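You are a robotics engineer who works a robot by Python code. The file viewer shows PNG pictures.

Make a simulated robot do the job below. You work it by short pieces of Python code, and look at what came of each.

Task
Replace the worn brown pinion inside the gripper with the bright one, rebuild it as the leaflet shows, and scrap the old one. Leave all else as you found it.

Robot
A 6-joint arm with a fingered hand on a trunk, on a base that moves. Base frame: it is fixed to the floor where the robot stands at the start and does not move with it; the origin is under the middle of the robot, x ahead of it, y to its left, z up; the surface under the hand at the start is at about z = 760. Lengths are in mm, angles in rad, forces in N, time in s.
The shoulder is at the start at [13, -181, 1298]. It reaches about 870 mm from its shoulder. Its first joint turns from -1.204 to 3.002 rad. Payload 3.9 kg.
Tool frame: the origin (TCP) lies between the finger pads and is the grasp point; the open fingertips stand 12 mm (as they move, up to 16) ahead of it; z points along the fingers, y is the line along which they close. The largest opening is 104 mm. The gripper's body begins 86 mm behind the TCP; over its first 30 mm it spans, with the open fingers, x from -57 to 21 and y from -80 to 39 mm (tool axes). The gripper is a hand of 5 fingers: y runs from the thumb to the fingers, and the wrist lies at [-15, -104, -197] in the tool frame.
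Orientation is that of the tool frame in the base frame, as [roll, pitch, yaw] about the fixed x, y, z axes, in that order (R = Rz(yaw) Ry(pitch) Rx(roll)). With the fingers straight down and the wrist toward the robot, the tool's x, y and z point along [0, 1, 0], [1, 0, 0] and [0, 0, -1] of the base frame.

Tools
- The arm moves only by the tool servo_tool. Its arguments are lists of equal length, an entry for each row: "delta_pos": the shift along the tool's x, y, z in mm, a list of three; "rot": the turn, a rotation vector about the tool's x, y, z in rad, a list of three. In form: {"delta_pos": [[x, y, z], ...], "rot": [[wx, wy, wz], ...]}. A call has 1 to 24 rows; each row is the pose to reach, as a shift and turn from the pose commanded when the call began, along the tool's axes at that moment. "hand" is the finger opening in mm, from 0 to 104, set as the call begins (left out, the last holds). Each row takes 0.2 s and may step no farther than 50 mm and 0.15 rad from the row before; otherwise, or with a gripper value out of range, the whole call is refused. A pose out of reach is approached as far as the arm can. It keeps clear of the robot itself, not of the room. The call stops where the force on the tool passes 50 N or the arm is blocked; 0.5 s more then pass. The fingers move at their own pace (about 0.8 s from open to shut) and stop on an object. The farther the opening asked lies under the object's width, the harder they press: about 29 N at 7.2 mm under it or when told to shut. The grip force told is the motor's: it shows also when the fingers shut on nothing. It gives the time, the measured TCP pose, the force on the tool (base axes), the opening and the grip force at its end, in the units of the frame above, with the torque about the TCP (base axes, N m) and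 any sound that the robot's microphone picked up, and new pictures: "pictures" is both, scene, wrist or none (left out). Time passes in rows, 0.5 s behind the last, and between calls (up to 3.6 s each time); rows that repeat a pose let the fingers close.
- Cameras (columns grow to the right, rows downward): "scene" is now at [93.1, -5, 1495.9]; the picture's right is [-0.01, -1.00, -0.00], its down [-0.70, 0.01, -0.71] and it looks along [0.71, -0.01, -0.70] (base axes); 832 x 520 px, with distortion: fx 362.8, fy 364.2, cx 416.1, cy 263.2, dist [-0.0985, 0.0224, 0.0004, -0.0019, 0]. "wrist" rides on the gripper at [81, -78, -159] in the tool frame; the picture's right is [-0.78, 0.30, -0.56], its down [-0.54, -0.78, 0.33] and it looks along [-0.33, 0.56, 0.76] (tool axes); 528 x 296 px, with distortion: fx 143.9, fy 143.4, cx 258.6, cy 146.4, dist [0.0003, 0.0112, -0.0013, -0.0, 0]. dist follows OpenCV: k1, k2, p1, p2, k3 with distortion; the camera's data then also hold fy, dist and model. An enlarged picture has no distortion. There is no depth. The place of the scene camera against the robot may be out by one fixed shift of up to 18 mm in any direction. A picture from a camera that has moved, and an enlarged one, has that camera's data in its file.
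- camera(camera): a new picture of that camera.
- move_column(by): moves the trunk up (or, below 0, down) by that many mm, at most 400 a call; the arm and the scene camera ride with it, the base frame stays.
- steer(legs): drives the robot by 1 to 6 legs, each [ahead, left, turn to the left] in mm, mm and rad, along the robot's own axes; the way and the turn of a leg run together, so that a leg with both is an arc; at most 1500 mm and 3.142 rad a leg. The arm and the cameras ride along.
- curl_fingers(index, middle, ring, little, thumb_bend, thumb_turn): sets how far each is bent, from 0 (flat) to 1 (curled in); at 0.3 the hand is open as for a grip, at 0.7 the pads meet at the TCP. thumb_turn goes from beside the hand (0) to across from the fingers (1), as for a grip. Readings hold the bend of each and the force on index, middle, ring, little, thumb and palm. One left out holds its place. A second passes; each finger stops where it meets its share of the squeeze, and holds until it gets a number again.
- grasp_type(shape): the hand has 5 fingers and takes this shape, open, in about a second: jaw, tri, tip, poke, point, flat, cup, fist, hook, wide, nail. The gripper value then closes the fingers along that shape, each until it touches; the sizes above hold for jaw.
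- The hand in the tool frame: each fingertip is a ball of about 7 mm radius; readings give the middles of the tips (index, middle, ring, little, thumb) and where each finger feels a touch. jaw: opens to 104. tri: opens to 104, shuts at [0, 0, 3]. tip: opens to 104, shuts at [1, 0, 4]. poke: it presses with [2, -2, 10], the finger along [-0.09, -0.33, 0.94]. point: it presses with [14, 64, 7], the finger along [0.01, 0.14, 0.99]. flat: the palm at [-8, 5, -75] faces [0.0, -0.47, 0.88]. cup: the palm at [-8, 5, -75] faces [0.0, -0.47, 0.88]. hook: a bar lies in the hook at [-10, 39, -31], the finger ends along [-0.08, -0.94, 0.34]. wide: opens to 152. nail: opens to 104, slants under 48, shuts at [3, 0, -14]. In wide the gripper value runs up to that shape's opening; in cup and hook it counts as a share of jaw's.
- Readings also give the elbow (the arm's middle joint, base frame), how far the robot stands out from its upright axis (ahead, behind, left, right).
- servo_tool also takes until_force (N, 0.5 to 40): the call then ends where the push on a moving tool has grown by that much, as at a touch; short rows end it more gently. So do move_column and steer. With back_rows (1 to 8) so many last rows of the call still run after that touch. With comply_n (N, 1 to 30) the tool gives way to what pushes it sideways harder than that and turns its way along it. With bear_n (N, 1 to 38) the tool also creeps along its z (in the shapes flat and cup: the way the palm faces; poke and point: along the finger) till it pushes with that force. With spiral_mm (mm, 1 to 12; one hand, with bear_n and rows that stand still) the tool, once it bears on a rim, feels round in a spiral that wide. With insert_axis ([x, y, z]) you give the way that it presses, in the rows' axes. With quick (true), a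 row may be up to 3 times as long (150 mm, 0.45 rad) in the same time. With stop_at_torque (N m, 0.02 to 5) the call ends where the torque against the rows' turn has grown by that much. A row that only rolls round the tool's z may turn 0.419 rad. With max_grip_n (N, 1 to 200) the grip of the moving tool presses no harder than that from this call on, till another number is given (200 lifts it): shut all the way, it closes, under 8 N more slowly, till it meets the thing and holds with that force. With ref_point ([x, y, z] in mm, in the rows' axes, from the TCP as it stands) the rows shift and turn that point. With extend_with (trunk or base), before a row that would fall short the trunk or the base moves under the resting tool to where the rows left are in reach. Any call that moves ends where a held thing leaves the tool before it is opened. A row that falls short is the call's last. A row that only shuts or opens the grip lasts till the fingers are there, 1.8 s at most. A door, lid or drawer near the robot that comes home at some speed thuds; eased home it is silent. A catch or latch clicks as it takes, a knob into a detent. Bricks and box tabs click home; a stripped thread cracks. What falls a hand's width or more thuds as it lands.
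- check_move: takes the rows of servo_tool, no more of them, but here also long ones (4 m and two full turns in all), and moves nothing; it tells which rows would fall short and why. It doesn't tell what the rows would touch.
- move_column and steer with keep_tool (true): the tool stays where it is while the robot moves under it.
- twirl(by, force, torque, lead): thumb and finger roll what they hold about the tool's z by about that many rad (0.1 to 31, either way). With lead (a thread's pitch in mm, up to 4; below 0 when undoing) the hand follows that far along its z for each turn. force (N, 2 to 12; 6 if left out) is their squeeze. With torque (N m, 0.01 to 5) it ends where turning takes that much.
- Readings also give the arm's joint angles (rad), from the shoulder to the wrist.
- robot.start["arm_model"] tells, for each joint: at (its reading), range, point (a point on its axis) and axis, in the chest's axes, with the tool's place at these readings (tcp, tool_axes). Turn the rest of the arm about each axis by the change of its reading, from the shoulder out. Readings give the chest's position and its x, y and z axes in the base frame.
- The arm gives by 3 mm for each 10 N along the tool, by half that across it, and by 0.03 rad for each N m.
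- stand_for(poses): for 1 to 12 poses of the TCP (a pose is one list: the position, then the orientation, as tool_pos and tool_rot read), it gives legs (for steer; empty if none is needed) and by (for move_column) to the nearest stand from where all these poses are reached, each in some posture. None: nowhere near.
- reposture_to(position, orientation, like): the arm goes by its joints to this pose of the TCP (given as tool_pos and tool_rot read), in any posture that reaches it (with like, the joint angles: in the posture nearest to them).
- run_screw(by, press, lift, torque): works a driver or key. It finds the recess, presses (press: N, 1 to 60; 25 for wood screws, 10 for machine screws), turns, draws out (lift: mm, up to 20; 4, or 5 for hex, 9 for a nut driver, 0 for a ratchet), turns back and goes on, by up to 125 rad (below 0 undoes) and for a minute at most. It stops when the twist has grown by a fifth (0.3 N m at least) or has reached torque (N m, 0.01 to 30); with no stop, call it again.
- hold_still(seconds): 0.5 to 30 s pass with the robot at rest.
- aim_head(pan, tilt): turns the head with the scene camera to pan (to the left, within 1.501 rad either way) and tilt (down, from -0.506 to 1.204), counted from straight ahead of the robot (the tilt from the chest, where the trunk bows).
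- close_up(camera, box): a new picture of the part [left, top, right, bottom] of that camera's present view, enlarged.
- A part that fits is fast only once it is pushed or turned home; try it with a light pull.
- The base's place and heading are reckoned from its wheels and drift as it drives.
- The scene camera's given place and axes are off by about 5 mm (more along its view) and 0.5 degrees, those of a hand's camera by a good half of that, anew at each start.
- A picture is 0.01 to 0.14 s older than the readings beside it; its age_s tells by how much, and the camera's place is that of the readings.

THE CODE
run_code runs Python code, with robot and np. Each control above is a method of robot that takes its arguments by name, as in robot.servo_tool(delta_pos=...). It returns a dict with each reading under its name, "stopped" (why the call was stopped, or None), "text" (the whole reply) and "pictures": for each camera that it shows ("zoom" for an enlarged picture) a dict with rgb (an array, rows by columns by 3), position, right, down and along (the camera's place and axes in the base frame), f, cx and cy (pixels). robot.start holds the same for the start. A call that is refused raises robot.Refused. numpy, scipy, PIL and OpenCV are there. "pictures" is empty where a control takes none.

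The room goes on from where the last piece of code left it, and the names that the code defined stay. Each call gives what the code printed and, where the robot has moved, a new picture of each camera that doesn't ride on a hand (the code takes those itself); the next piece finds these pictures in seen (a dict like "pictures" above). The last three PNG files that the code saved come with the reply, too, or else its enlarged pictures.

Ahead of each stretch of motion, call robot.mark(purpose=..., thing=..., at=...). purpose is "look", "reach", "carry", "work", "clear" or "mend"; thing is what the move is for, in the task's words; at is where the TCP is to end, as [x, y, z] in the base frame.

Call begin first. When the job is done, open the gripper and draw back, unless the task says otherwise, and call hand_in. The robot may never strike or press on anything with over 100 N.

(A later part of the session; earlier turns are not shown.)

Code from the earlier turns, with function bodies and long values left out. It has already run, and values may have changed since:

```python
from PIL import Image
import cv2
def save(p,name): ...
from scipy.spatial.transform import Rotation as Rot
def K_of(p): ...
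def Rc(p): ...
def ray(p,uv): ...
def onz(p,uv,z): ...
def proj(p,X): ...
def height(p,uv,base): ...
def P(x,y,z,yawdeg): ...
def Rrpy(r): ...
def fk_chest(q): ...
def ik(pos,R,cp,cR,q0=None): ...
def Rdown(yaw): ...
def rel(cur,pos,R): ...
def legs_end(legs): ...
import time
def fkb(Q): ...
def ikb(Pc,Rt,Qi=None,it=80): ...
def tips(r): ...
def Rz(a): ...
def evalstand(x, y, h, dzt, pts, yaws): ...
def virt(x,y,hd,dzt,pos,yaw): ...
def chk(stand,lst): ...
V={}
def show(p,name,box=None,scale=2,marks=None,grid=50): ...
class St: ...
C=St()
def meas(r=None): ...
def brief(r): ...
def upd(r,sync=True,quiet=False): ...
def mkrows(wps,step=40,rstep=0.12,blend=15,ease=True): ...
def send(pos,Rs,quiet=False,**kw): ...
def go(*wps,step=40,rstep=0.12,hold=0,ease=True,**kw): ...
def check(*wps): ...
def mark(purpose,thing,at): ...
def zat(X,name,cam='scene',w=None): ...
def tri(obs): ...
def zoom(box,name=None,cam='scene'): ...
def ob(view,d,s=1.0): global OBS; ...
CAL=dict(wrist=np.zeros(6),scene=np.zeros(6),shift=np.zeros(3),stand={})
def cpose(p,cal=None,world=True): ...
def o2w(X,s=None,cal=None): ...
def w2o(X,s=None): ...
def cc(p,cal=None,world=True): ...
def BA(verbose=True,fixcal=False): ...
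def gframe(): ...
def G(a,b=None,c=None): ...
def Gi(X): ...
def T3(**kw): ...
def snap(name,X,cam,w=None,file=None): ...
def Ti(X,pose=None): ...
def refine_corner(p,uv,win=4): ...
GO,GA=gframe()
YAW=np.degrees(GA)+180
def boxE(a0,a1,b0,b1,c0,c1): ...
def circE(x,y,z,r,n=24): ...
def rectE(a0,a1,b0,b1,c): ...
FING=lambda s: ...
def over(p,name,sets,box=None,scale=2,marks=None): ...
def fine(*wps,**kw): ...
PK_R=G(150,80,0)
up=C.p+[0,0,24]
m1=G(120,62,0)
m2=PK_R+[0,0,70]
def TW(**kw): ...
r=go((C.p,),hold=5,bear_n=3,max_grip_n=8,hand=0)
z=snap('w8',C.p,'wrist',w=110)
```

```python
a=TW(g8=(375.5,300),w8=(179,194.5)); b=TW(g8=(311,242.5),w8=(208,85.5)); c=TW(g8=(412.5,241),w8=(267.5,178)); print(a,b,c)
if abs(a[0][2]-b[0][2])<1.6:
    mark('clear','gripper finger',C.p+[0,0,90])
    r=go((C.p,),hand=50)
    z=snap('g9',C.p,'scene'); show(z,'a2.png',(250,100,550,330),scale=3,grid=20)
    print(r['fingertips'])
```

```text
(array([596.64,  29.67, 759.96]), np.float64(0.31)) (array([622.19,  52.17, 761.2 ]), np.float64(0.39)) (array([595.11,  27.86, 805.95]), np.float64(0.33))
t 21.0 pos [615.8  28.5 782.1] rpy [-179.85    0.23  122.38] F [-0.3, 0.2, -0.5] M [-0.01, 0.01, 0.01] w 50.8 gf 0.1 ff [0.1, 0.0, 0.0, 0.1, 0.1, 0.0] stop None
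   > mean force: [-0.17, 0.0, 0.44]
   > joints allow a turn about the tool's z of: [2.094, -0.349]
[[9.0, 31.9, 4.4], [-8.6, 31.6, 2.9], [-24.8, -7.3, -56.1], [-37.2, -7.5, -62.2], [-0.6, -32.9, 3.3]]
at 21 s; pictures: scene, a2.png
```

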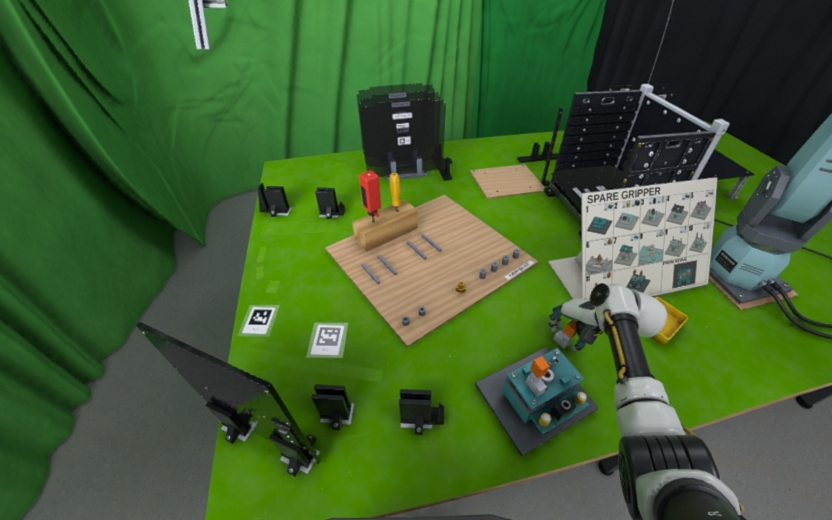

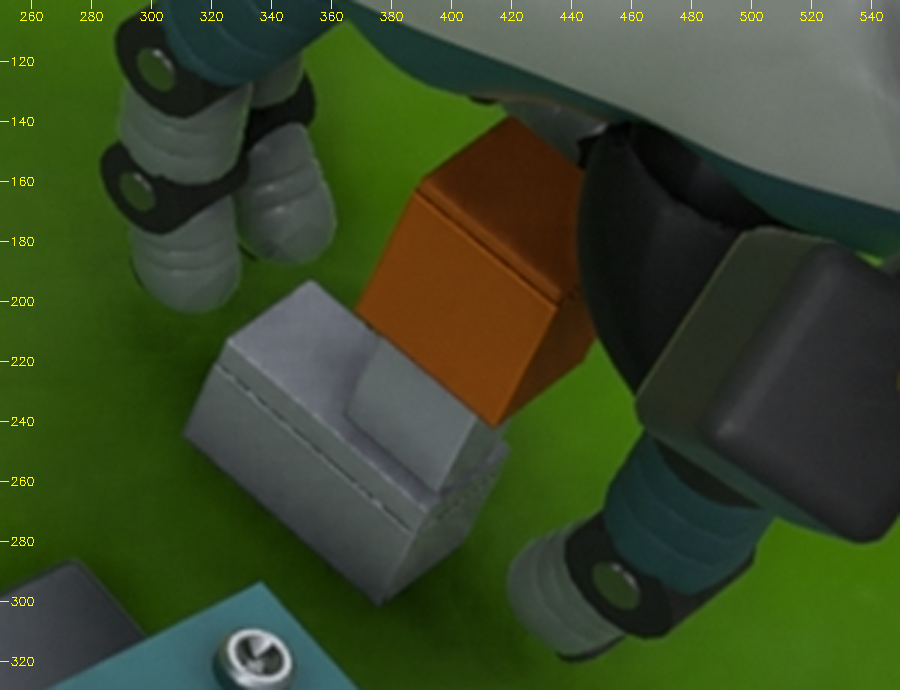

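```python
RY=Rdown(YAW); bdir=Rz(GA)[:,1]; adir=Rz(GA)[:,0]
C.p,C.R=meas()
p1=C.p-2*bdir+[0,0,20]; p2=C.p-2*bdir+[0,0,80]
mark('reach','gripper finger',G(-35,-8.5,24))
r=go((p1,RY),(p2,),(G(70,30,85),),(G(0,0,104),),(G(-35,-8.5,100),),(G(-35,-8,70),),(G(-35,-8,34),),step=35,hand=48)
print(Gi(tips(r)))
from scipy.ndimage import map_coordinates, gaussian_filter
def lab(p):
    if '_lab' not in p:
        L=cv2.cvtColor(p['rgb'],cv2.COLOR_RGB2LAB).astype(np.float32); p['_lab']=gaussian_filter(L,(.7,.7,0))
    return p['_lab']
def hits(o,X,boxes,eps=0.4):
    # o camera, X points, all in the object frame; boxes (a0,a1,b0,b1,c0,c1)
    d=X-o; hid=np.zeros(len(X),bool)
    for b in boxes:
        l=np.array(b[0::2])+eps; h=np.array(b[1::2])-eps
        with np.errstate(divide='ignore',invalid='ignore'):
            t1=(l-o)/d;t2=(h-o)/d
        tn=np.minimum(t1,t2).max(1); tf=np.maximum(t1,t2).min(1); hid|=(tn<tf)&(tn<1)&(tf>0)
    return hid
def samples(E,ds=1.5):
    P_=[];D=[]
    for a,b in E:
        L=np.linalg.norm(b-a); k=max(1,int(L/ds)); t=(np.arange(k)+.5)/k
        if L>8: t=t[(t*L>1.2)&((1-t)*L>1.2)]
        P_.append(a+t[:,None]*(b-a)); D.append(np.tile((b-a)/L,(len(t),1)))
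    return np.vstack(P_),np.vstack(D)
def handocc(p):
    # spheres of the hand in the tool frame
    tp=Ti(p['tips'],p['tool']); S=[]
    for i,(kx,mid) in enumerate(((8,None),(-9,None),(-26,None),(-42,None))):
        kn=np.array([kx,42,-62.]); t=tp[i]
        m=(kn+t)/2+([0,10,4] if t[2]>-30 else [0,12,22])
        for u in np.linspace(0,1,5): S+= [(*(t+(m-t)*u),9),(*(m+(kn-m)*u),11)]
    t=tp[4]; m=np.array([3,(t[1]-52)/2-3,-45.]); bs=np.array([22,-45,-100.])
    for u in np.linspace(0,1,7): S+=[(*(t+(m-t)*u),11+3*u),(*(m+(bs-m)*u),15+6*np.sin(np.pi*u))]
    if p['cam']=='scene':
        S+=[(81,-78,-165,30),(0,20,-85,32),(0,-15,-110,36),(-25,10,-90,32),(-10,-55,-140,45),(-15,-104,-197,65),(25,-104,-197,60)]
    S=np.array(S); pp,R=p['tool']; S[:,:3]=pp+S[:,:3]@R.T; return S
def sph_hits(o,X,S):
    d=X-o; L=np.linalg.norm(d,axis=1); u=d/L[:,None]; hid=np.zeros(len(X),bool)
    for s in S:
        t=u@(s[:3]-o); dist=np.linalg.norm(o+u*t[:,None]-s[:3],axis=1); hid|=(dist<s[3])&(t<L+2)
    return hid
def fit(views,E,pose,boxes=(),sig=(5,5,5,.004,.004,.05),rad=(10,7,5,3,3,2.5),occ=(),thr=2.0,world=False,name=None,box=None,scale=2,quiet=False,hand=True):
    """pose=(origin,R). returns refined pose in the frame of the readings"""
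    X,D=samples(E); o0,R0=np.array(pose[0],float),np.array(pose[1],float); x=np.zeros(6); sig=np.array(sig,float)
    cams=[cpose(p,{k:v for k,v in CAL.items() if k!='jit'},world) for p in views]
    def P_(x): return o0+x[:3],Rot.from_rotvec(x[3:]).as_matrix()@R0
    def pj(i,Xw):
        c=(Xw-cams[i][0])@cams[i][1].T; return c[:,:2]/c[:,2:]*views[i]['f']+[views[i]['cx'],views[i]['cy']]
    for rr in rad:
        o,R=P_(x); M=[]
        for i,p in enumerate(views):
            Xw=o+X@R.T; vis=~hits((cams[i][0]-o)@R,X,boxes)
            for (oo,RR),bx in occ: vis&=~hits((cams[i][0]-oo)@RR,(Xw-oo)@RR,bx,-0.5)
            if hand and 'tips' in p and not world: vis&=~sph_hits(cams[i][0],Xw,handocc(p))
            uv=pj(i,Xw); t=pj(i,Xw+D@R.T*.1)-uv; t/=np.linalg.norm(t,axis=1)[:,None]+1e-9; nn=np.c_[-t[:,1],t[:,0]]
            H,W=p['rgb'].shape[:2]; vis&=(uv[:,0]>3)&(uv[:,0]<W-4)&(uv[:,1]>3)&(uv[:,1]<H-4)
            k=np.where(vis)[0]; s=np.arange(-rr-1,rr+1.01,.5); L=lab(p); pr=0
            for dt in (-1,0,1):
                q=uv[k,None]+s[None,:,None]*nn[k,None]+dt*t[k,None]
                pr=pr+np.stack([map_coordinates(L[...,c],[q[...,1],q[...,0]],order=1,mode='nearest') for c in range(3)],-1)/3
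            gq=np.linalg.norm(pr[:,2:]-pr[:,:-2],axis=2); sg=s[1:-1]
            pk=(gq[:,1:-1]>=gq[:,:-2])&(gq[:,1:-1]>=gq[:,2:]); sc=np.where(pk,np.sqrt(gq[:,1:-1])*np.exp(-.5*(sg[1:-1]/(rr*.8))**2),0)
            j=sc.argmax(1)+1; ar=np.arange(len(k)); g0,g1,g2=gq[ar,j-1],gq[ar,j],gq[ar,j+1]
            off=sg[j]+.5*.5*(g0-g2)/np.minimum(g0-2*g1+g2,-1e-6); ok=(g1>thr)&(sc.max(1)>0)
            M.append((k[ok],uv[k[ok]]+off[ok,None]*nn[k[ok]],nn[k[ok]],np.minimum(g1[ok]/6,1)))
        def f(x):
            o,R=P_(x); return np.concatenate([((pj(i,o+X[k]@R.T)-q)*nn).sum(1)*w for i,(k,q,nn,w) in enumerate(M)])
        for it in range(6):
            e=f(x); J=np.stack([(f(x+np.eye(6)[j]*h)-e)/h for j,h in enumerate([.01]*3+[1e-4]*3)],1)
            w=1/(1+(e/max(rr*.3,.8))**2)/6; A=J.T@(J*w[:,None])+np.diag(1/sig**2)
            x=x-np.linalg.solve(A,J.T@(w*e)+x/sig**2)
    o,R=P_(x); e=f(x)
    if not quiet: print('fit n',[len(m[0]) for m in M],'med|e| %.2f'%np.median(np.abs(e)),'shift',x[:3],'rot',np.degrees(x[3:]),'sd',np.sqrt(np.diag(np.linalg.inv(A)))[:3])
    if name:
        for i,(p,nm) in enumerate(zip(views,name if isinstance(name,(list,tuple)) else [name])):
            k=M[i][0]; uv=pj(i,o+X[k]@R.T); bx=box
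            if bx is None:
                a_=pj(i,o+X@R.T); H,W=p['rgb'].shape[:2]; bx=(max(a_[:,0].min()-30,0),max(a_[:,1].min()-30,0),min(a_[:,0].max()+30,W),min(a_[:,1].max()+30,H))
            bx=[int(v) for v in bx]; sc_=min(900/(bx[2]-bx[0]),650/(bx[3]-bx[1]),4)
            show(p,nm,bx,sc_,grid=20 if sc_>2.2 else 50); im=np.array(Image.open(nm))
            for q in (uv-bx[:2]+.5)*sc_-.5: cv2.circle(im,(int(round(q[0])),int(round(q[1]))),1,(255,0,0),-1)
            Image.fromarray(im).save(nm)
    return o,R
FB=[(-9,9,-17,17,0,23),(-6,6,-16.6,-0.2,23,46),(-9.3,9.3,-19.7,2.9,46,75.6)]   # finger, origin under its block's middle, post toward +y
FE=boxE(*FB[0])+boxE(*FB[2])+[e for e in boxE(*FB[1]) if not (e[0][2]==46 and e[1][2]==46)]
o,R=fit([V['w4']],FE,(G(35,8.4,2),Rz(GA)),FB,sig=(5,5,5,.02,.02,.05),name='a3.png'); print('first grasp, block in tool frame',Ti(o,V['w4']['tool']))
z=snap('w10',G(-33,-8,30),'wrist',w=110)
o,R=fit([z],FE,(G(-35,-8.4,2),Rz(GA+np.pi)),FB,name='a1.png'); print('left block in tool frame',Ti(o))
z=snap('g10',G(-25,0,30),'scene'); show(z,'a2.png',scale=1.3)
```

```text
t 24.5 pos [437.4 136.5 883.3] rpy [179.85   0.   122.84] F [0.1, 0.3, 0.1] M [0.03, -0.02, -0.03] w 48.5 gf 0.1 ff [0.1, 0.0, 0.0, 0.0, 0.0, 0.0] stop None
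   > joints allow a turn about the tool's z of: [0.349, -1.222]
[[-44.6   20.11  27.09]
 [-26.5   20.14  28.59]
 [-10.23 -17.8   86.9 ]
 [  0.59 -19.64  93.29]
 [-35.54 -43.63  28.93]]
fit n [161] med|e| 0.34 shift [-1.61  2.61  3.99] rot [-0.92  0.6   3.4 ] sd [0.57 0.18 1.03]
first grasp, block in tool frame [ 5.17 -1.01 20.12]
fit n [239] med|e| 0.35 shift [-1.62  1.    4.35] rot [ 0.2  -0.07 -0.4 ] sd [0.33 0.11 0.47]
left block in tool frame [ 1.12  1.84 25.06]
at 25 s; pictures: scene, a3.png, a1.png, a2.png
```

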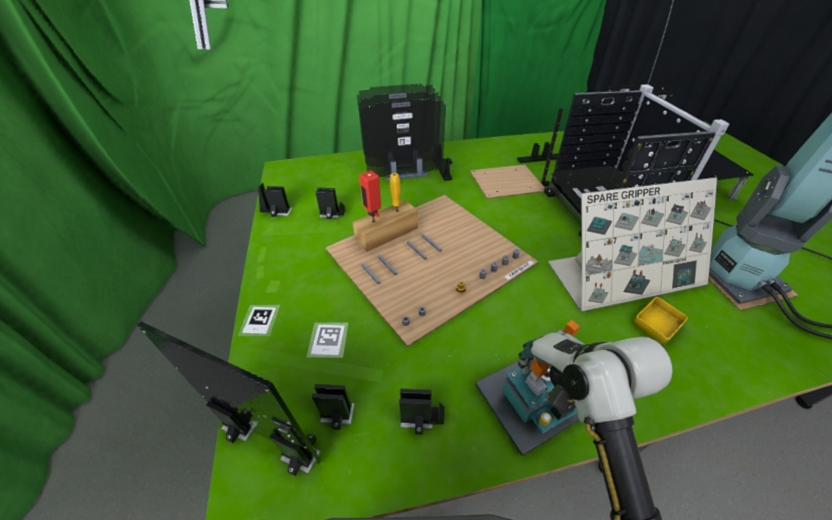

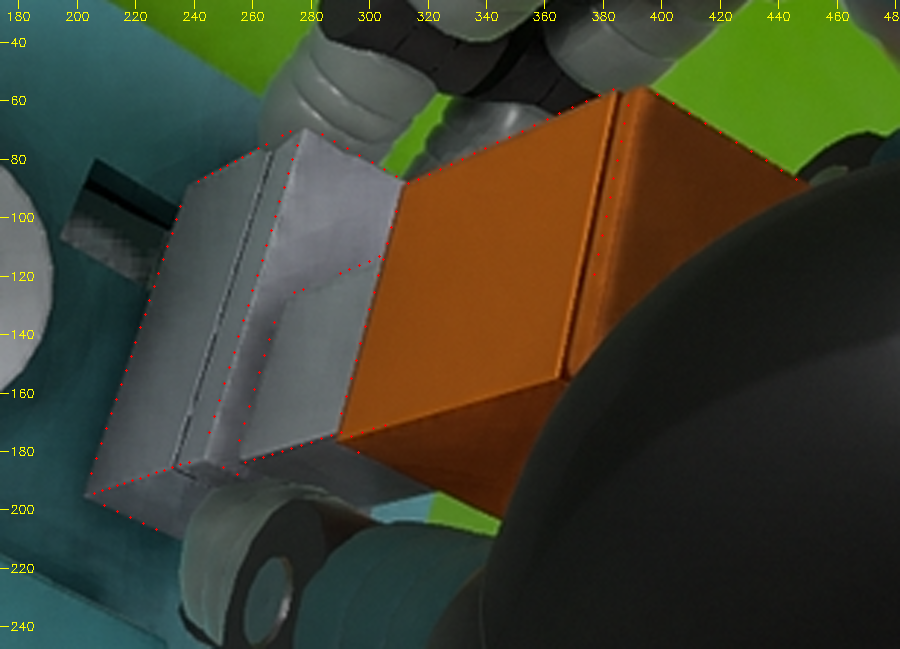

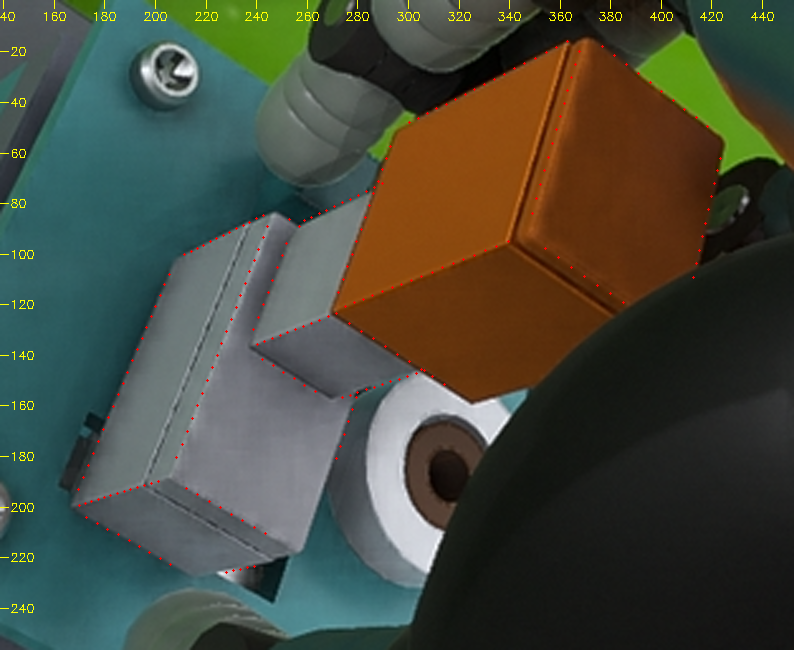

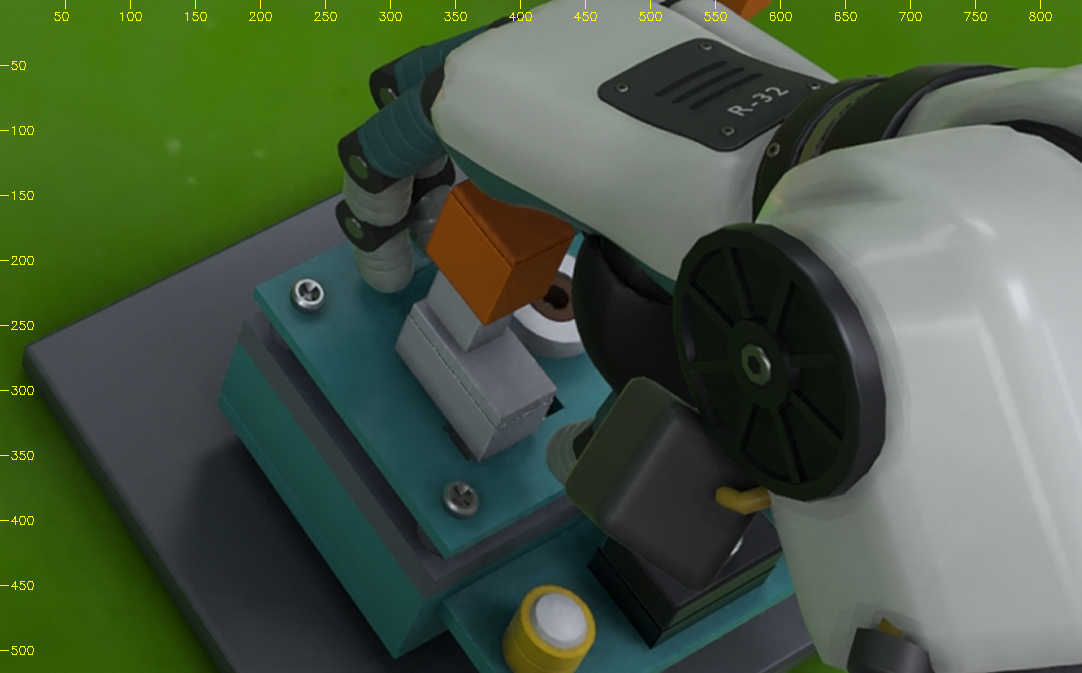

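```python
LB=[(-65,65,-39.5,39.5,-5,0),(16,36,-30.5,-20.3,0,11),(-36,-16,20.3,30.5,0,11)]
BB=[(-10,10,-10,10,0,10)]
def fpose(s): return (G(35*s,8.4*s,2),Rz(GA+(0 if s>0 else np.pi)))
LE=rectE(-65,65,-39.5,39.5,0)+rectE(16,36,-30.5,-20.3,11)+rectE(-36,-16,20.3,30.5,11)+rectE(14,46.5,14,23.3,0)+rectE(-46.5,-14,-23.3,-14,0)
z=snap('w10b',G(-20,-5,0),'wrist',w=150)
o,R=fit([z],LE+circE(0,0,10,13.7),(GO,Rz(GA)),LB+BB,occ=[(fpose(-1),FB)],name='a1.png')
print('left block in tool',Ti(o+R@[-35,-8.4,2]),'yaw err',np.degrees(Rot.from_matrix(meas()[1].T@R@Rdown(180)).as_rotvec()))
for k in ('w1','w2','w3','w4','w6'):
    o,R=fit([V[k]],LE+circE(0,0,10,13.7),(GO,Rz(GA)),LB+BB,occ=[(fpose(-1),FB),(fpose(1),FB)],name='a2.png' if k=='w2' else None)
    print(k,'right block in tool',Ti(o+R@[35,8.4,2],V[k]['tool']))
```

```text
fit n [100] med|e| 0.10 shift [-4.28  1.53  7.32] rot [ 0.04 -0.02  0.09] sd [0.53 0.23 1.05]
left block in tool [ 3.   -0.15 22.09] yaw err [0.11 0.03 0.32]
fit n [293] med|e| 0.72 shift [-0.66 -0.07  1.81] rot [ 0.03 -0.08  0.59] sd [0.12 0.12 0.58]
w1 right block in tool [ 18.52   0.39 130.24]
fit n [335] med|e| 0.48 shift [-0.21  0.99  1.81] rot [ 0.08 -0.07  0.12] sd [0.16 0.13 0.62]
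w2 right block in tool [ 0.98  0.55 96.62]
fit n [155] med|e| 0.30 shift [-0.43 -0.06  3.14] rot [ 0.03 -0.06  0.04] sd [0.22 0.14 0.54]
w3 right block in tool [ 0.41 -1.6  23.06]
fit n [144] med|e| 0.42 shift [-1.07  1.56  4.06] rot [ 0.04 -0.06  0.19] sd [0.23 0.14 0.55]
w4 right block in tool [ 4.02 -1.   20.04]
fit n [173] med|e| 0.44 shift [-0.62  0.22  3.65] rot [ 0.06 -0.06  0.09] sd [0.24 0.17 0.64]
w6 right block in tool [-0.19  0.9  52.86]
at 25 s; pictures: a1.png, a2.png
```

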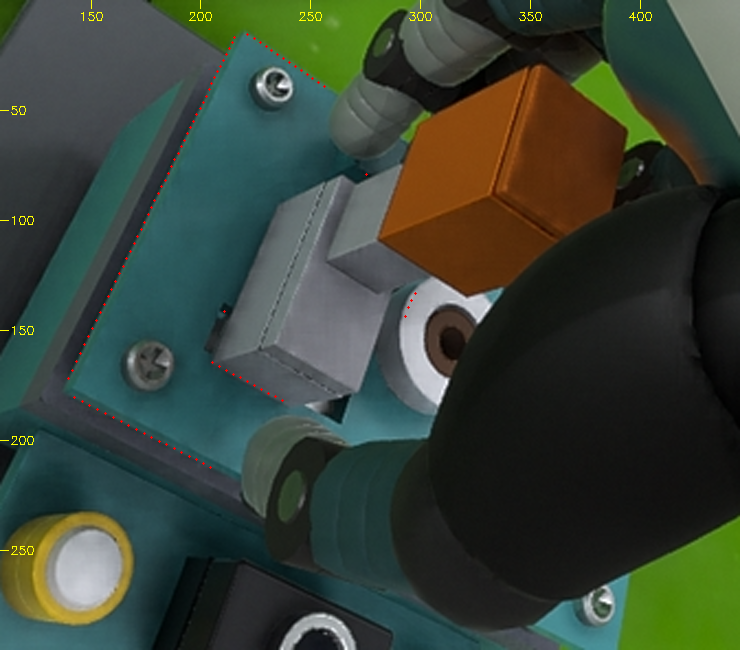

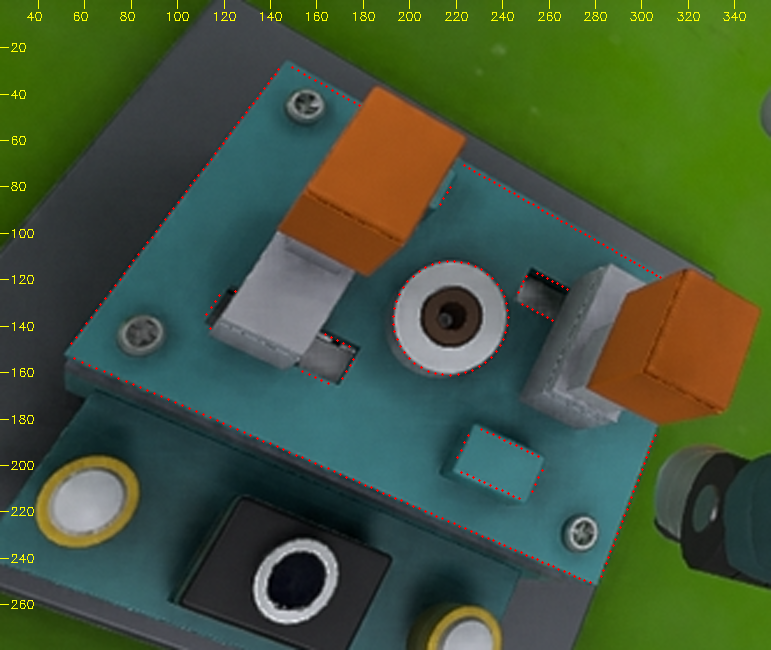

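```python
def search(p,uv,t,rr,thr=2.0):
    nn=np.c_[-t[:,1],t[:,0]]; s=np.arange(-rr-1,rr+1.01,.5); L=lab(p); pr=0
    for dt in (-1,0,1):
        q=uv[:,None]+s[None,:,None]*nn[:,None]+dt*t[:,None]
        pr=pr+np.stack([map_coordinates(L[...,c],[q[...,1],q[...,0]],order=1,mode='nearest') for c in range(3)],-1)/3
    gq=np.linalg.norm(pr[:,2:]-pr[:,:-2],axis=2); sg=s[1:-1]
    pk=(gq[:,1:-1]>=gq[:,:-2])&(gq[:,1:-1]>=gq[:,2:]); sc=np.where(pk,np.sqrt(gq[:,1:-1])*np.exp(-.5*(sg[1:-1]/(rr*.8))**2),0)
    j=sc.argmax(1)+1; ar=np.arange(len(uv)); g0,g1,g2=gq[ar,j-1],gq[ar,j],gq[ar,j+1]
    off=sg[j]+.25*(g0-g2)/np.minimum(g0-2*g1+g2,-1e-6); ok=(g1>thr)&(sc.max(1)>0)
    return ok,uv+off[:,None]*nn,nn,np.minimum(g1/6,1)
def fitpar(views,build,par,sig,rad=(5,4,3,2.5),jit=(.8,.0025),world=True,names=None,ds=1.5,quiet=False):
    """build(par,view)->(edges in world/reading frame as array [n,2,3], occluders [((o,R),boxes)])"""
    keys=list(sig); x0=np.array([par[k] for k in keys],float); sg=np.array([sig[k] for k in keys],float)
    pids=[p.get('jid',id(p)) for p in views]; up=sorted(set(pids),key=pids.index) if jit else []
    x=np.r_[x0,np.zeros(6*len(up))]; S=np.r_[sg,([jit[0]]*3+[jit[1]]*3)*len(up)] if jit else sg; xm=x.copy(); nk=len(keys)
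    c0={k:v for k,v in CAL.items() if k!='jit'}; cams=[cpose(p,c0,world) for p in views]
    def PP(x): d=dict(par); d.update(zip(keys,x[:nk])); return d
    def cam(i,x):
        if not jit: return cams[i]
        j=x[nk+6*up.index(pids[i]):][:6]; return cams[i][0]+j[:3],cams[i][1]@Rot.from_rotvec(j[3:]*(1 if views[i]['cam']=='wrist' else .4)).as_matrix().T
    def pj(i,x,Xw):
        o,R=cam(i,x); c=(Xw-o)@R.T; return c[:,:2]/c[:,2:]*views[i]['f']+[views[i]['cx'],views[i]['cy']]
    for rr in rad:
        M=[]
        for i,p in enumerate(views):
            E,occ=build(PP(x),p); E=np.array(E); ei=[];tt=[]
            for j,(a,b) in enumerate(E):
                L=np.linalg.norm(b-a); k=max(1,int(L/ds)); t=(np.arange(k)+.5)/k
                if L>8: t=t[(t*L>1.2)&((1-t)*L>1.2)]
                ei+=[j]*len(t); tt+=list(t)
            ei=np.array(ei);tt=np.array(tt)[:,None]; Xw=E[ei,0]*(1-tt)+E[ei,1]*tt; o=cam(i,x)[0]; vis=np.ones(len(ei),bool)
            for (oo,RR),bx in occ: vis&=~hits((o-oo)@RR,(Xw-oo)@RR,bx)
            if 'tips' in p:
                Sx=handocc(p)
                if world: Sx[:,:3]=o2w(Sx[:,:3],p['stand'])
                vis&=~sph_hits(o,Xw,Sx)
            uv=pj(i,x,Xw); t=pj(i,x,Xw+(E[ei,1]-E[ei,0])*.01)-uv; t/=np.linalg.norm(t,axis=1)[:,None]+1e-9
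            H,W=p['rgb'].shape[:2]; vis&=(uv[:,0]>3)&(uv[:,0]<W-4)&(uv[:,1]>3)&(uv[:,1]<H-4); k=np.where(vis)[0]
            ok,q,nn,w=search(p,uv[k],t[k],rr); k=k[ok]; M.append((ei[k],tt[k],q[ok],nn[ok],w[ok]))
        def pts(x):
            out=[]
            for i,(ei,tt,q,nn,w) in enumerate(M):
                E=np.array(build(PP(x),views[i])[0]); out.append(E[ei,0]*(1-tt)+E[ei,1]*tt)
            return out
        def f(x,Xs=None):
            Xs=Xs or pts(x); return np.concatenate([((pj(i,x,Xs[i])-m[2])*m[3]).sum(1)*m[4] for i,m in enumerate(M)])
        Xs=pts(x); e=f(x,Xs); J=np.stack([(f(x+np.eye(len(x))[j]*S[j]*.01,Xs if j>=nk else None)-e)/(S[j]*.01) for j in range(len(x))],1); dx=np.zeros(len(x))
        for it in range(8):
            e1=e+J@dx; w=1/(1+(e1/max(rr*.3,.8))**2)/6; A=J.T@(J*w[:,None])+np.diag(1/S**2)
            dx=-np.linalg.solve(A,J.T@(w*e)+(x-xm)/S**2)
        x=x+dx
    sd=np.sqrt(np.diag(np.linalg.inv(A))); out=PP(x)
    if not quiet: print('n',[len(m[0]) for m in M],'med %.2f'%np.median(np.abs(f(x))),' '.join('%s=%.2f(%.2f)'%(k,out[k],sd[i]) for i,k in enumerate(keys)))
    out['_jit']={u:x[nk+6*i:nk+6*i+6] for i,u in enumerate(up)}
    if names:
        Xs=pts(x)
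        for i,nm in enumerate(names):
            if not nm or not len(Xs[i]): continue
            p=views[i]; uv=pj(i,x,Xs[i]); H,W=p['rgb'].shape[:2]
            bx=[int(v) for v in (max(uv[:,0].min()-30,0),max(uv[:,1].min()-30,0),min(uv[:,0].max()+30,W),min(uv[:,1].max()+30,H))]; sc_=min(900/(bx[2]-bx[0]),650/(bx[3]-bx[1]),5)
            show(p,nm,bx,sc_,grid=20 if sc_>2.2 else 50); im=np.array(Image.open(nm))
            for q in (uv-bx[:2]+.5)*sc_-.5: cv2.circle(im,(int(round(q[0])),int(round(q[1]))),1,(255,0,0),-1)
            Image.fromarray(im).save(nm)
    return out
def xf(E,pose): return pose[0]+np.array(E)@pose[1].T
DIM=dict(L=65,W=39.5,la0=16,la1=36,lb0=20.3,lb1=30.5,lh=11,sa0=14,sa1=46.5,sb0=14,sb1=23.3,br=13.7,bh=10,fa=35,fb=8.4,fc=2,fw=9,fl=17,fh=23,pw=9.3,pl=11.3,p0=46,p1=73.6,nw=6,nl=8.2,sca=55,scb=31,scr=4,sch=2,x=GO[0],y=GO[1],z=GO[2],yaw=np.degrees(GA))
def lidmodel(d):
    E=rectE(-d['L'],d['L'],-d['W'],d['W'],0)
    B=[(-d['L'],d['L'],-d['W'],d['W'],-5,0)]
    for s in (1,-1):
        bx=(*sorted((s*d['la0'],s*d['la1'])),*sorted((-s*d['lb0'],-s*d['lb1'])),0,d['lh']); B.append(bx)
        E+=[e for e in boxE(*bx) if e[0][2]>0 or e[1][2]>0]+rectE(s*d['sa0'],s*d['sa1'],s*d['sb0'],s*d['sb1'],0)
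    return E,B
def fingmodel(d):
    B=[(-d['fw'],d['fw'],-d['fl'],d['fl'],0,d['fh']),(-d['nw'],d['nw'],-d['fb']-d['nl'],-d['fb']+d['nl'],d['fh'],d['p0']),(-d['pw'],d['pw'],-d['fb']-d['pl'],-d['fb']+d['pl'],d['p0'],d['p1'])]
    E=boxE(*B[0])+[e for e in boxE(*B[1]) if e[0][2]!=e[1][2]]+boxE(*B[2]); B[2]=B[2][:5]+(d['p1']+3,)
    return E,B
def gpose(d): return np.array([d['x'],d['y'],d['z']]),Rz(np.radians(d['yaw']))
def build_all(d,p):
    o,R=gpose(d); E,B=lidmodel(d); E=E+circE(0,0,d['bh'],d['br'])
    Es=[xf(E,(o,R))]; occ=[((o,R),B+[(-10,10,-10,10,0,10)])]; E,B=fingmodel(d)
    for s in p.get('fingers',(1,-1)):
        ps=(o+R@[s*d['fa'],s*d['fb'],d['fc']],R@Rz(0 if s>0 else np.pi)); Es.append(xf(E,ps)); occ.append((ps,B))
    return np.concatenate(Es),occ
for k in ('w10','w10b','g10'): V[k]['fingers']=(-1,)
V['w10']['jid']=V['w10b']['jid']=10
sig={k:1.0 for k in DIM if not k.startswith('sc')}; sig.update(x=3,y=3,z=3,yaw=1)
t0=time.time()
vs=[V[k] for k in ('g0b','g1','g3','w1','w2','w3','w10','w10b')]
D2=fitpar(vs,build_all,DIM,sig,rad=(6,4,3,2.5),names=[None,'a1.png',None,None,'a2.png',None,'a3.png'],ds=2); print(time.time()-t0); print(D2['_jit'].values())
```

```text
n [582, 579, 478, 529, 576, 298, 216, 216] med 0.21 L=65.27(0.10) W=40.21(0.07) la0=16.32(0.16) la1=35.84(0.21) lb0=20.34(0.14) lb1=31.71(0.12) lh=11.06(0.25) sa0=14.09(0.15) sa1=46.15(0.19) sb0=13.67(0.15) sb1=23.44(0.14) br=13.59(0.08) bh=8.89(0.23) fa=35.09(0.06) fb=8.36(0.06) fc=1.63(0.19) fw=9.05(0.04) fl=17.20(0.07) fh=23.11(0.21) pw=9.48(0.05) pl=11.61(0.07) p0=46.52(0.25) p1=74.80(0.26) nw=6.05(0.09) nl=8.08(0.10) x=466.09(0.45) y=112.52(0.37) z=852.40(0.61) yaw=-57.40(0.06)
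4.581017971038818
dict_values([array([ 0.81,  0.24, -0.4 , -0.  , -0.  ,  0.  ]), array([ 0.18,  0.14,  0.38, -0.  ,  0.  ,  0.  ]), array([ 0.1 ,  0.18,  0.37, -0.  , -0.  , -0.  ]), array([ 0.13, -0.08,  0.2 ,  0.  , -0.  , -0.  ]), array([-0.3 , -0.57, -0.08, -0.  ,  0.  ,  0.  ]), array([-0.74,  0.2 ,  0.38,  0.  , -0.  , -0.  ]), array([-0.2 , -0.11, -0.88, -0.  ,  0.  ,  0.  ])])
at 25 s; pictures: a1.png, a2.png, a3.png
```

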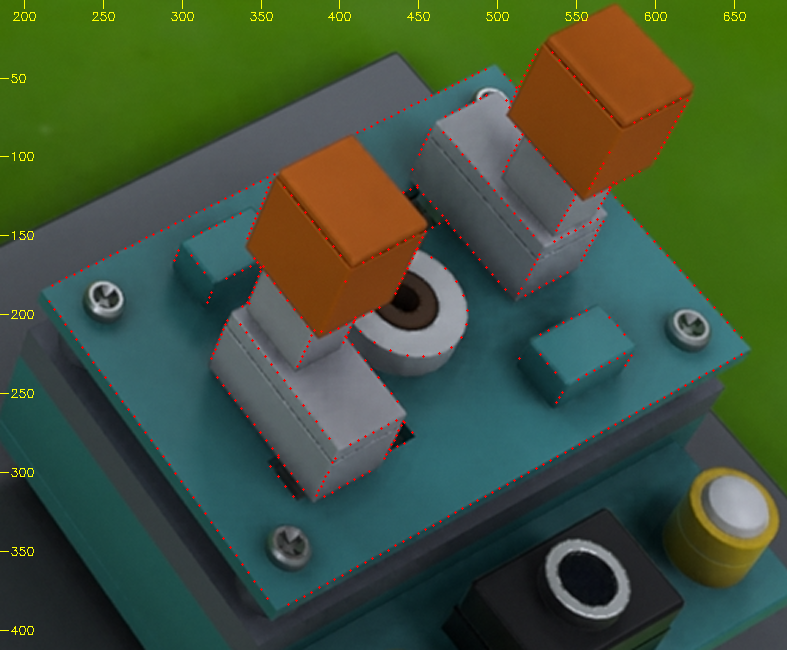

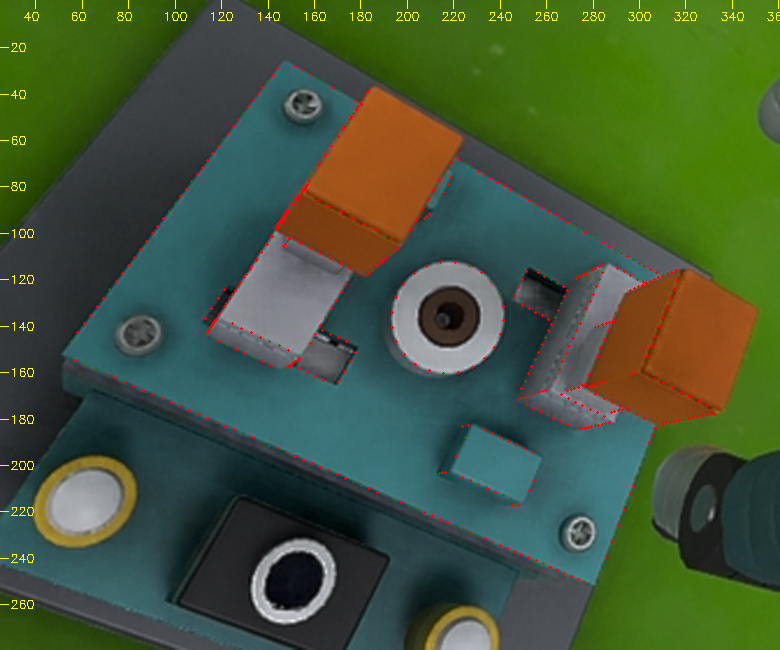

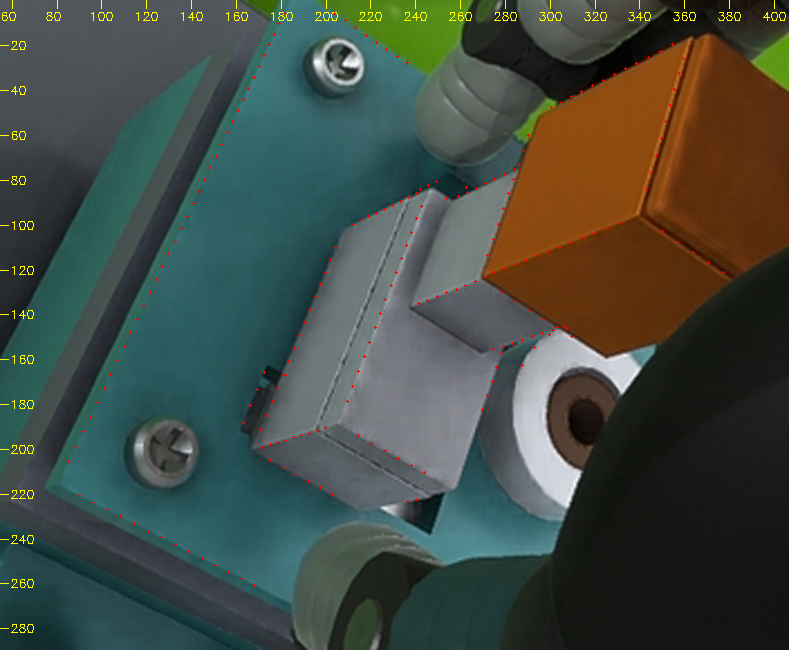

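```python
DIM.update({k:v for k,v in D2.items() if not k.startswith('_')}); DIM.update(L=65.4,W=40.25,lt=4.6)
GO,Rg=gpose(DIM); GA=np.radians(DIM['yaw']); YAW=DIM['yaw']+180; RY=Rdown(YAW)
def lidmodel(d):
    E=boxE(-d['L'],d['L'],-d['W'],d['W'],-d['lt'],0)
    B=[(-d['L'],d['L'],-d['W'],d['W'],-d['lt'],0)]
    for s in (1,-1):
        bx=(*sorted((s*d['la0'],s*d['la1'])),*sorted((-s*d['lb0'],-s*d['lb1'])),0,d['lh']); B.append(bx)
        E+=[e for e in boxE(*bx) if e[0][2]>0 or e[1][2]>0]+rectE(s*d['sa0'],s*d['sa1'],s*d['sb0'],s*d['sb1'],0)
    return E,B
def locate(views,build=build_all,s=(1.2,1.2,1.0,.3),**kw):
    d=dict(DIM); d.update(x=GO[0],y=GO[1],z=GO[2],yaw=np.degrees(GA))
    d=fitpar(views,build,d,dict(x=s[0],y=s[1],z=s[2],yaw=s[3]),jit=None,**kw); return gpose(d)
o,R=locate([V['w10'],V['w10b']],names=['a1.png'])
blk=o+R@[-DIM['fa'],-DIM['fb'],DIM['fc']]; t=Ti(blk); print('block in tool',t)
def shift(dt,dw=None,**kw):
    """relative move along the tool's axes from the commanded pose"""
    R=C.R if dw is None else C.R@Rot.from_rotvec(dw).as_matrix()
    return go((C.p+C.R@np.array(dt,float),R),**kw)
r=shift(t-[0.2,0,21.5],step=6,hand=44)
z=snap('w11',G(-33,-8,30),'wrist',w=150); z['fingers']=(-1,)
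o,R=locate([z],names=['a2.png']); blk=o+R@[-DIM['fa'],-DIM['fb'],DIM['fc']]; t=Ti(blk); print('block in tool',t,r['fingertips'])
```

```text
n [376, 382] med 0.30 x=466.16(0.18) y=112.95(0.07) z=853.38(0.28) yaw=-57.55(0.13)
block in tool [-0.24  3.2  28.3 ]
t 25.4 pos [441.2 139.  878.1] rpy [179.79   0.   122.84] F [0.5, 0.9, 0.8] M [-0.02, -0.02, 0.03] w 43.8 gf 0.1 ff [0.1, 0.0, 0.0, 0.1, 0.0, 0.0] stop None
   > joints allow a turn about the tool's z of: [0.349, -1.222]
n [351] med 0.30 x=466.65(0.27) y=113.09(0.12) z=852.28(0.41) yaw=-57.54(0.19)
block in tool [-0.43 -0.89 24.18] [[8.3, 29.4, 3.9], [-8.6, 28.8, 3.4], [-25.3, -6.7, -55.5], [-36.2, -7.7, -61.2], [-0.2, -29.7, 2.5]]
at 25 s; pictures: scene, a1.png, a2.png
```

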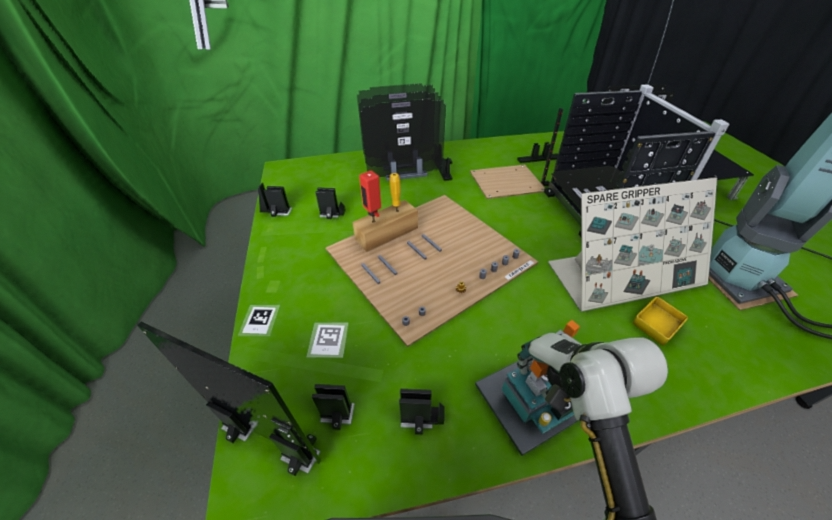

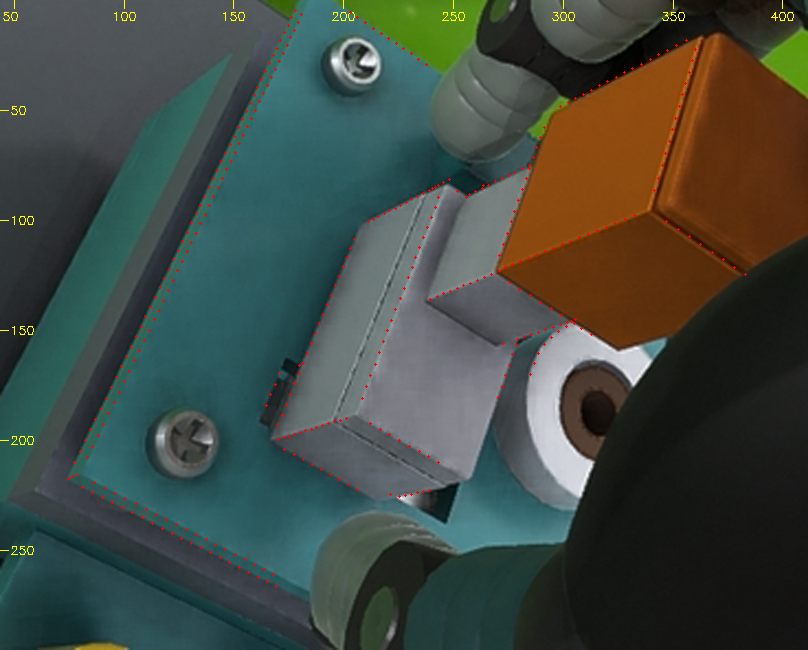

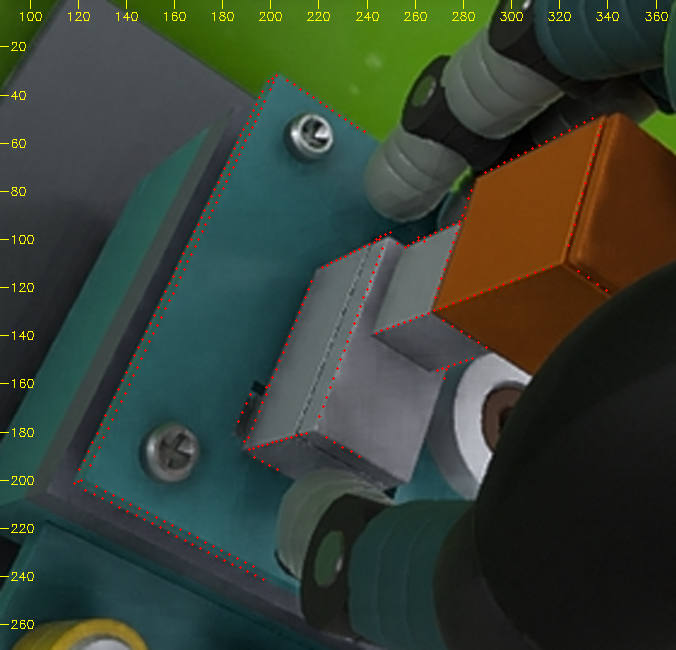

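```python
r=shift([-0.3,-0.4,2.3],hand=0,max_grip_n=18,hold=6); print(r['fingertips'])
z=snap('w12',G(-33,-8,30),'wrist',w=110); z['fingers']=(-1,)
o,R=locate([z],names=['a2.png']); blk=o+R@[-DIM['fa'],-DIM['fb'],DIM['fc']]; t=Ti(blk); print('block in tool',t)
```

```text
t 27.3 pos [442.  137.5 876.4] rpy [179.79   0.   122.73] F [-0.8, 0.1, 0.0] M [0.0, -0.04, -0.03] w 28.4 gf 17.5 ff [9.3, 7.6, 0.0, 0.1, 16.9, 0.0] stop None
   > mean force: [-0.07, 0.05, 0.19]
   > touch: [[7.9, 15.8, 3.7], [-8.6, 15.3, 3.2], -, -, [0.2, -18.3, 3.4]]
   > joints allow a turn about the tool's z of: [0.349, -1.222]
[[9.0, 21.1, 3.8], [-8.9, 21.2, 3.2], [-25.9, -6.7, -63.7], [-36.0, -7.3, -68.3], [0.1, -23.7, 3.8]]
n [320] med 0.37 x=466.30(0.20) y=112.86(0.11) z=853.27(0.36) yaw=-57.38(0.15)
block in tool [ 1.24 -1.25 21.49]
at 27 s; pictures: scene, a2.png
```

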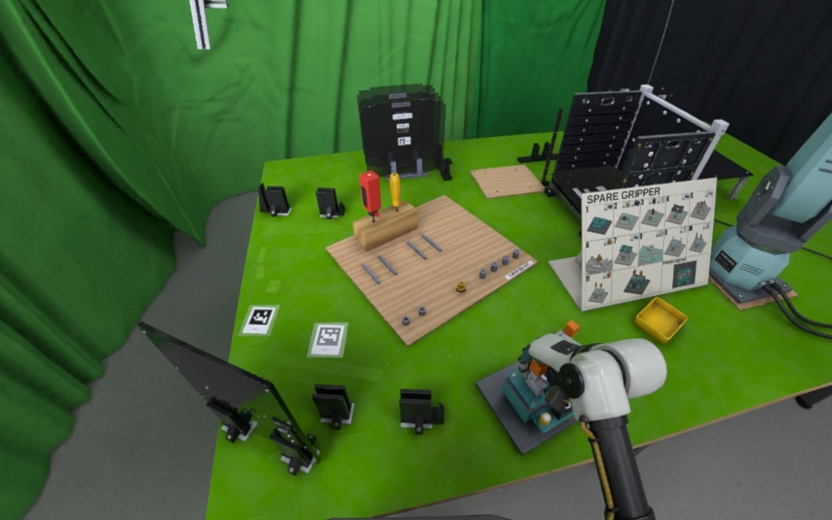

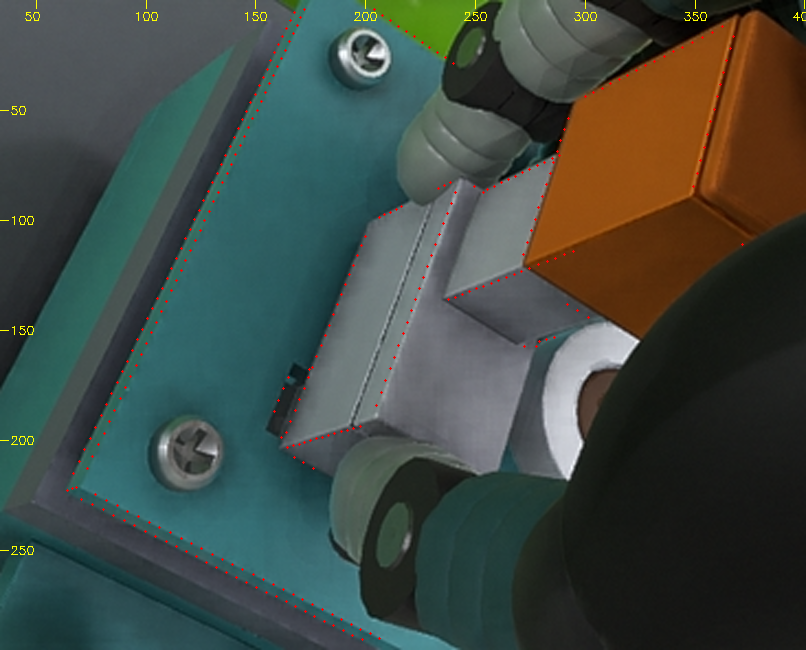

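```python
mark('work','gripper finger',C.p+[0,0,32])
r=go((C.p+[0,0,8],),step=2.5,until_force=18,ease=False)
if not r['stopped']:
    r=go((C.p+[0,0,26],),step=15)
    z=snap('w13',G(-33,-8,30),'wrist',w=110); show(z,'a1.png')
    z=snap('g13',G(-25,0,30),'scene'); show(z,'a2.png',scale=1.3)
```

```text
t 28.4 pos [442.6 139.2 882.8] rpy [179.79   0.11 122.73] F [0.9, 0.2, -0.5] M [0.0, 0.0, -0.03] w 27.5 gf 17.9 ff [9.4, 7.7, 0.1, 0.0, 17.1, 0.1] stop None
   > touch: [[9.0, 15.9, 3.8], [-8.8, 16.2, 3.9], -, -, [0.4, -18.0, 3.3]]
   > joints allow a turn about the tool's z of: [0.349, -1.222]
   > heard: pop
t 29.3 pos [440.6 138.2 911.7] rpy [179.79   0.11 122.84] F [-0.2, 0.1, -0.8] M [-0.02, 0.01, -0.03] w 27.5 gf 18.3 ff [9.3, 7.7, 0.0, 0.1, 17.1, 0.0] stop None
   > touch: [[9.6, 16.0, 4.1], [-8.8, 16.2, 4.4], -, -, [-0.6, -17.9, 3.4]]
   > joints allow a turn about the tool's z of: [0.349, -1.222]
at 29 s; pictures: scene, a1.png, a2.png
```

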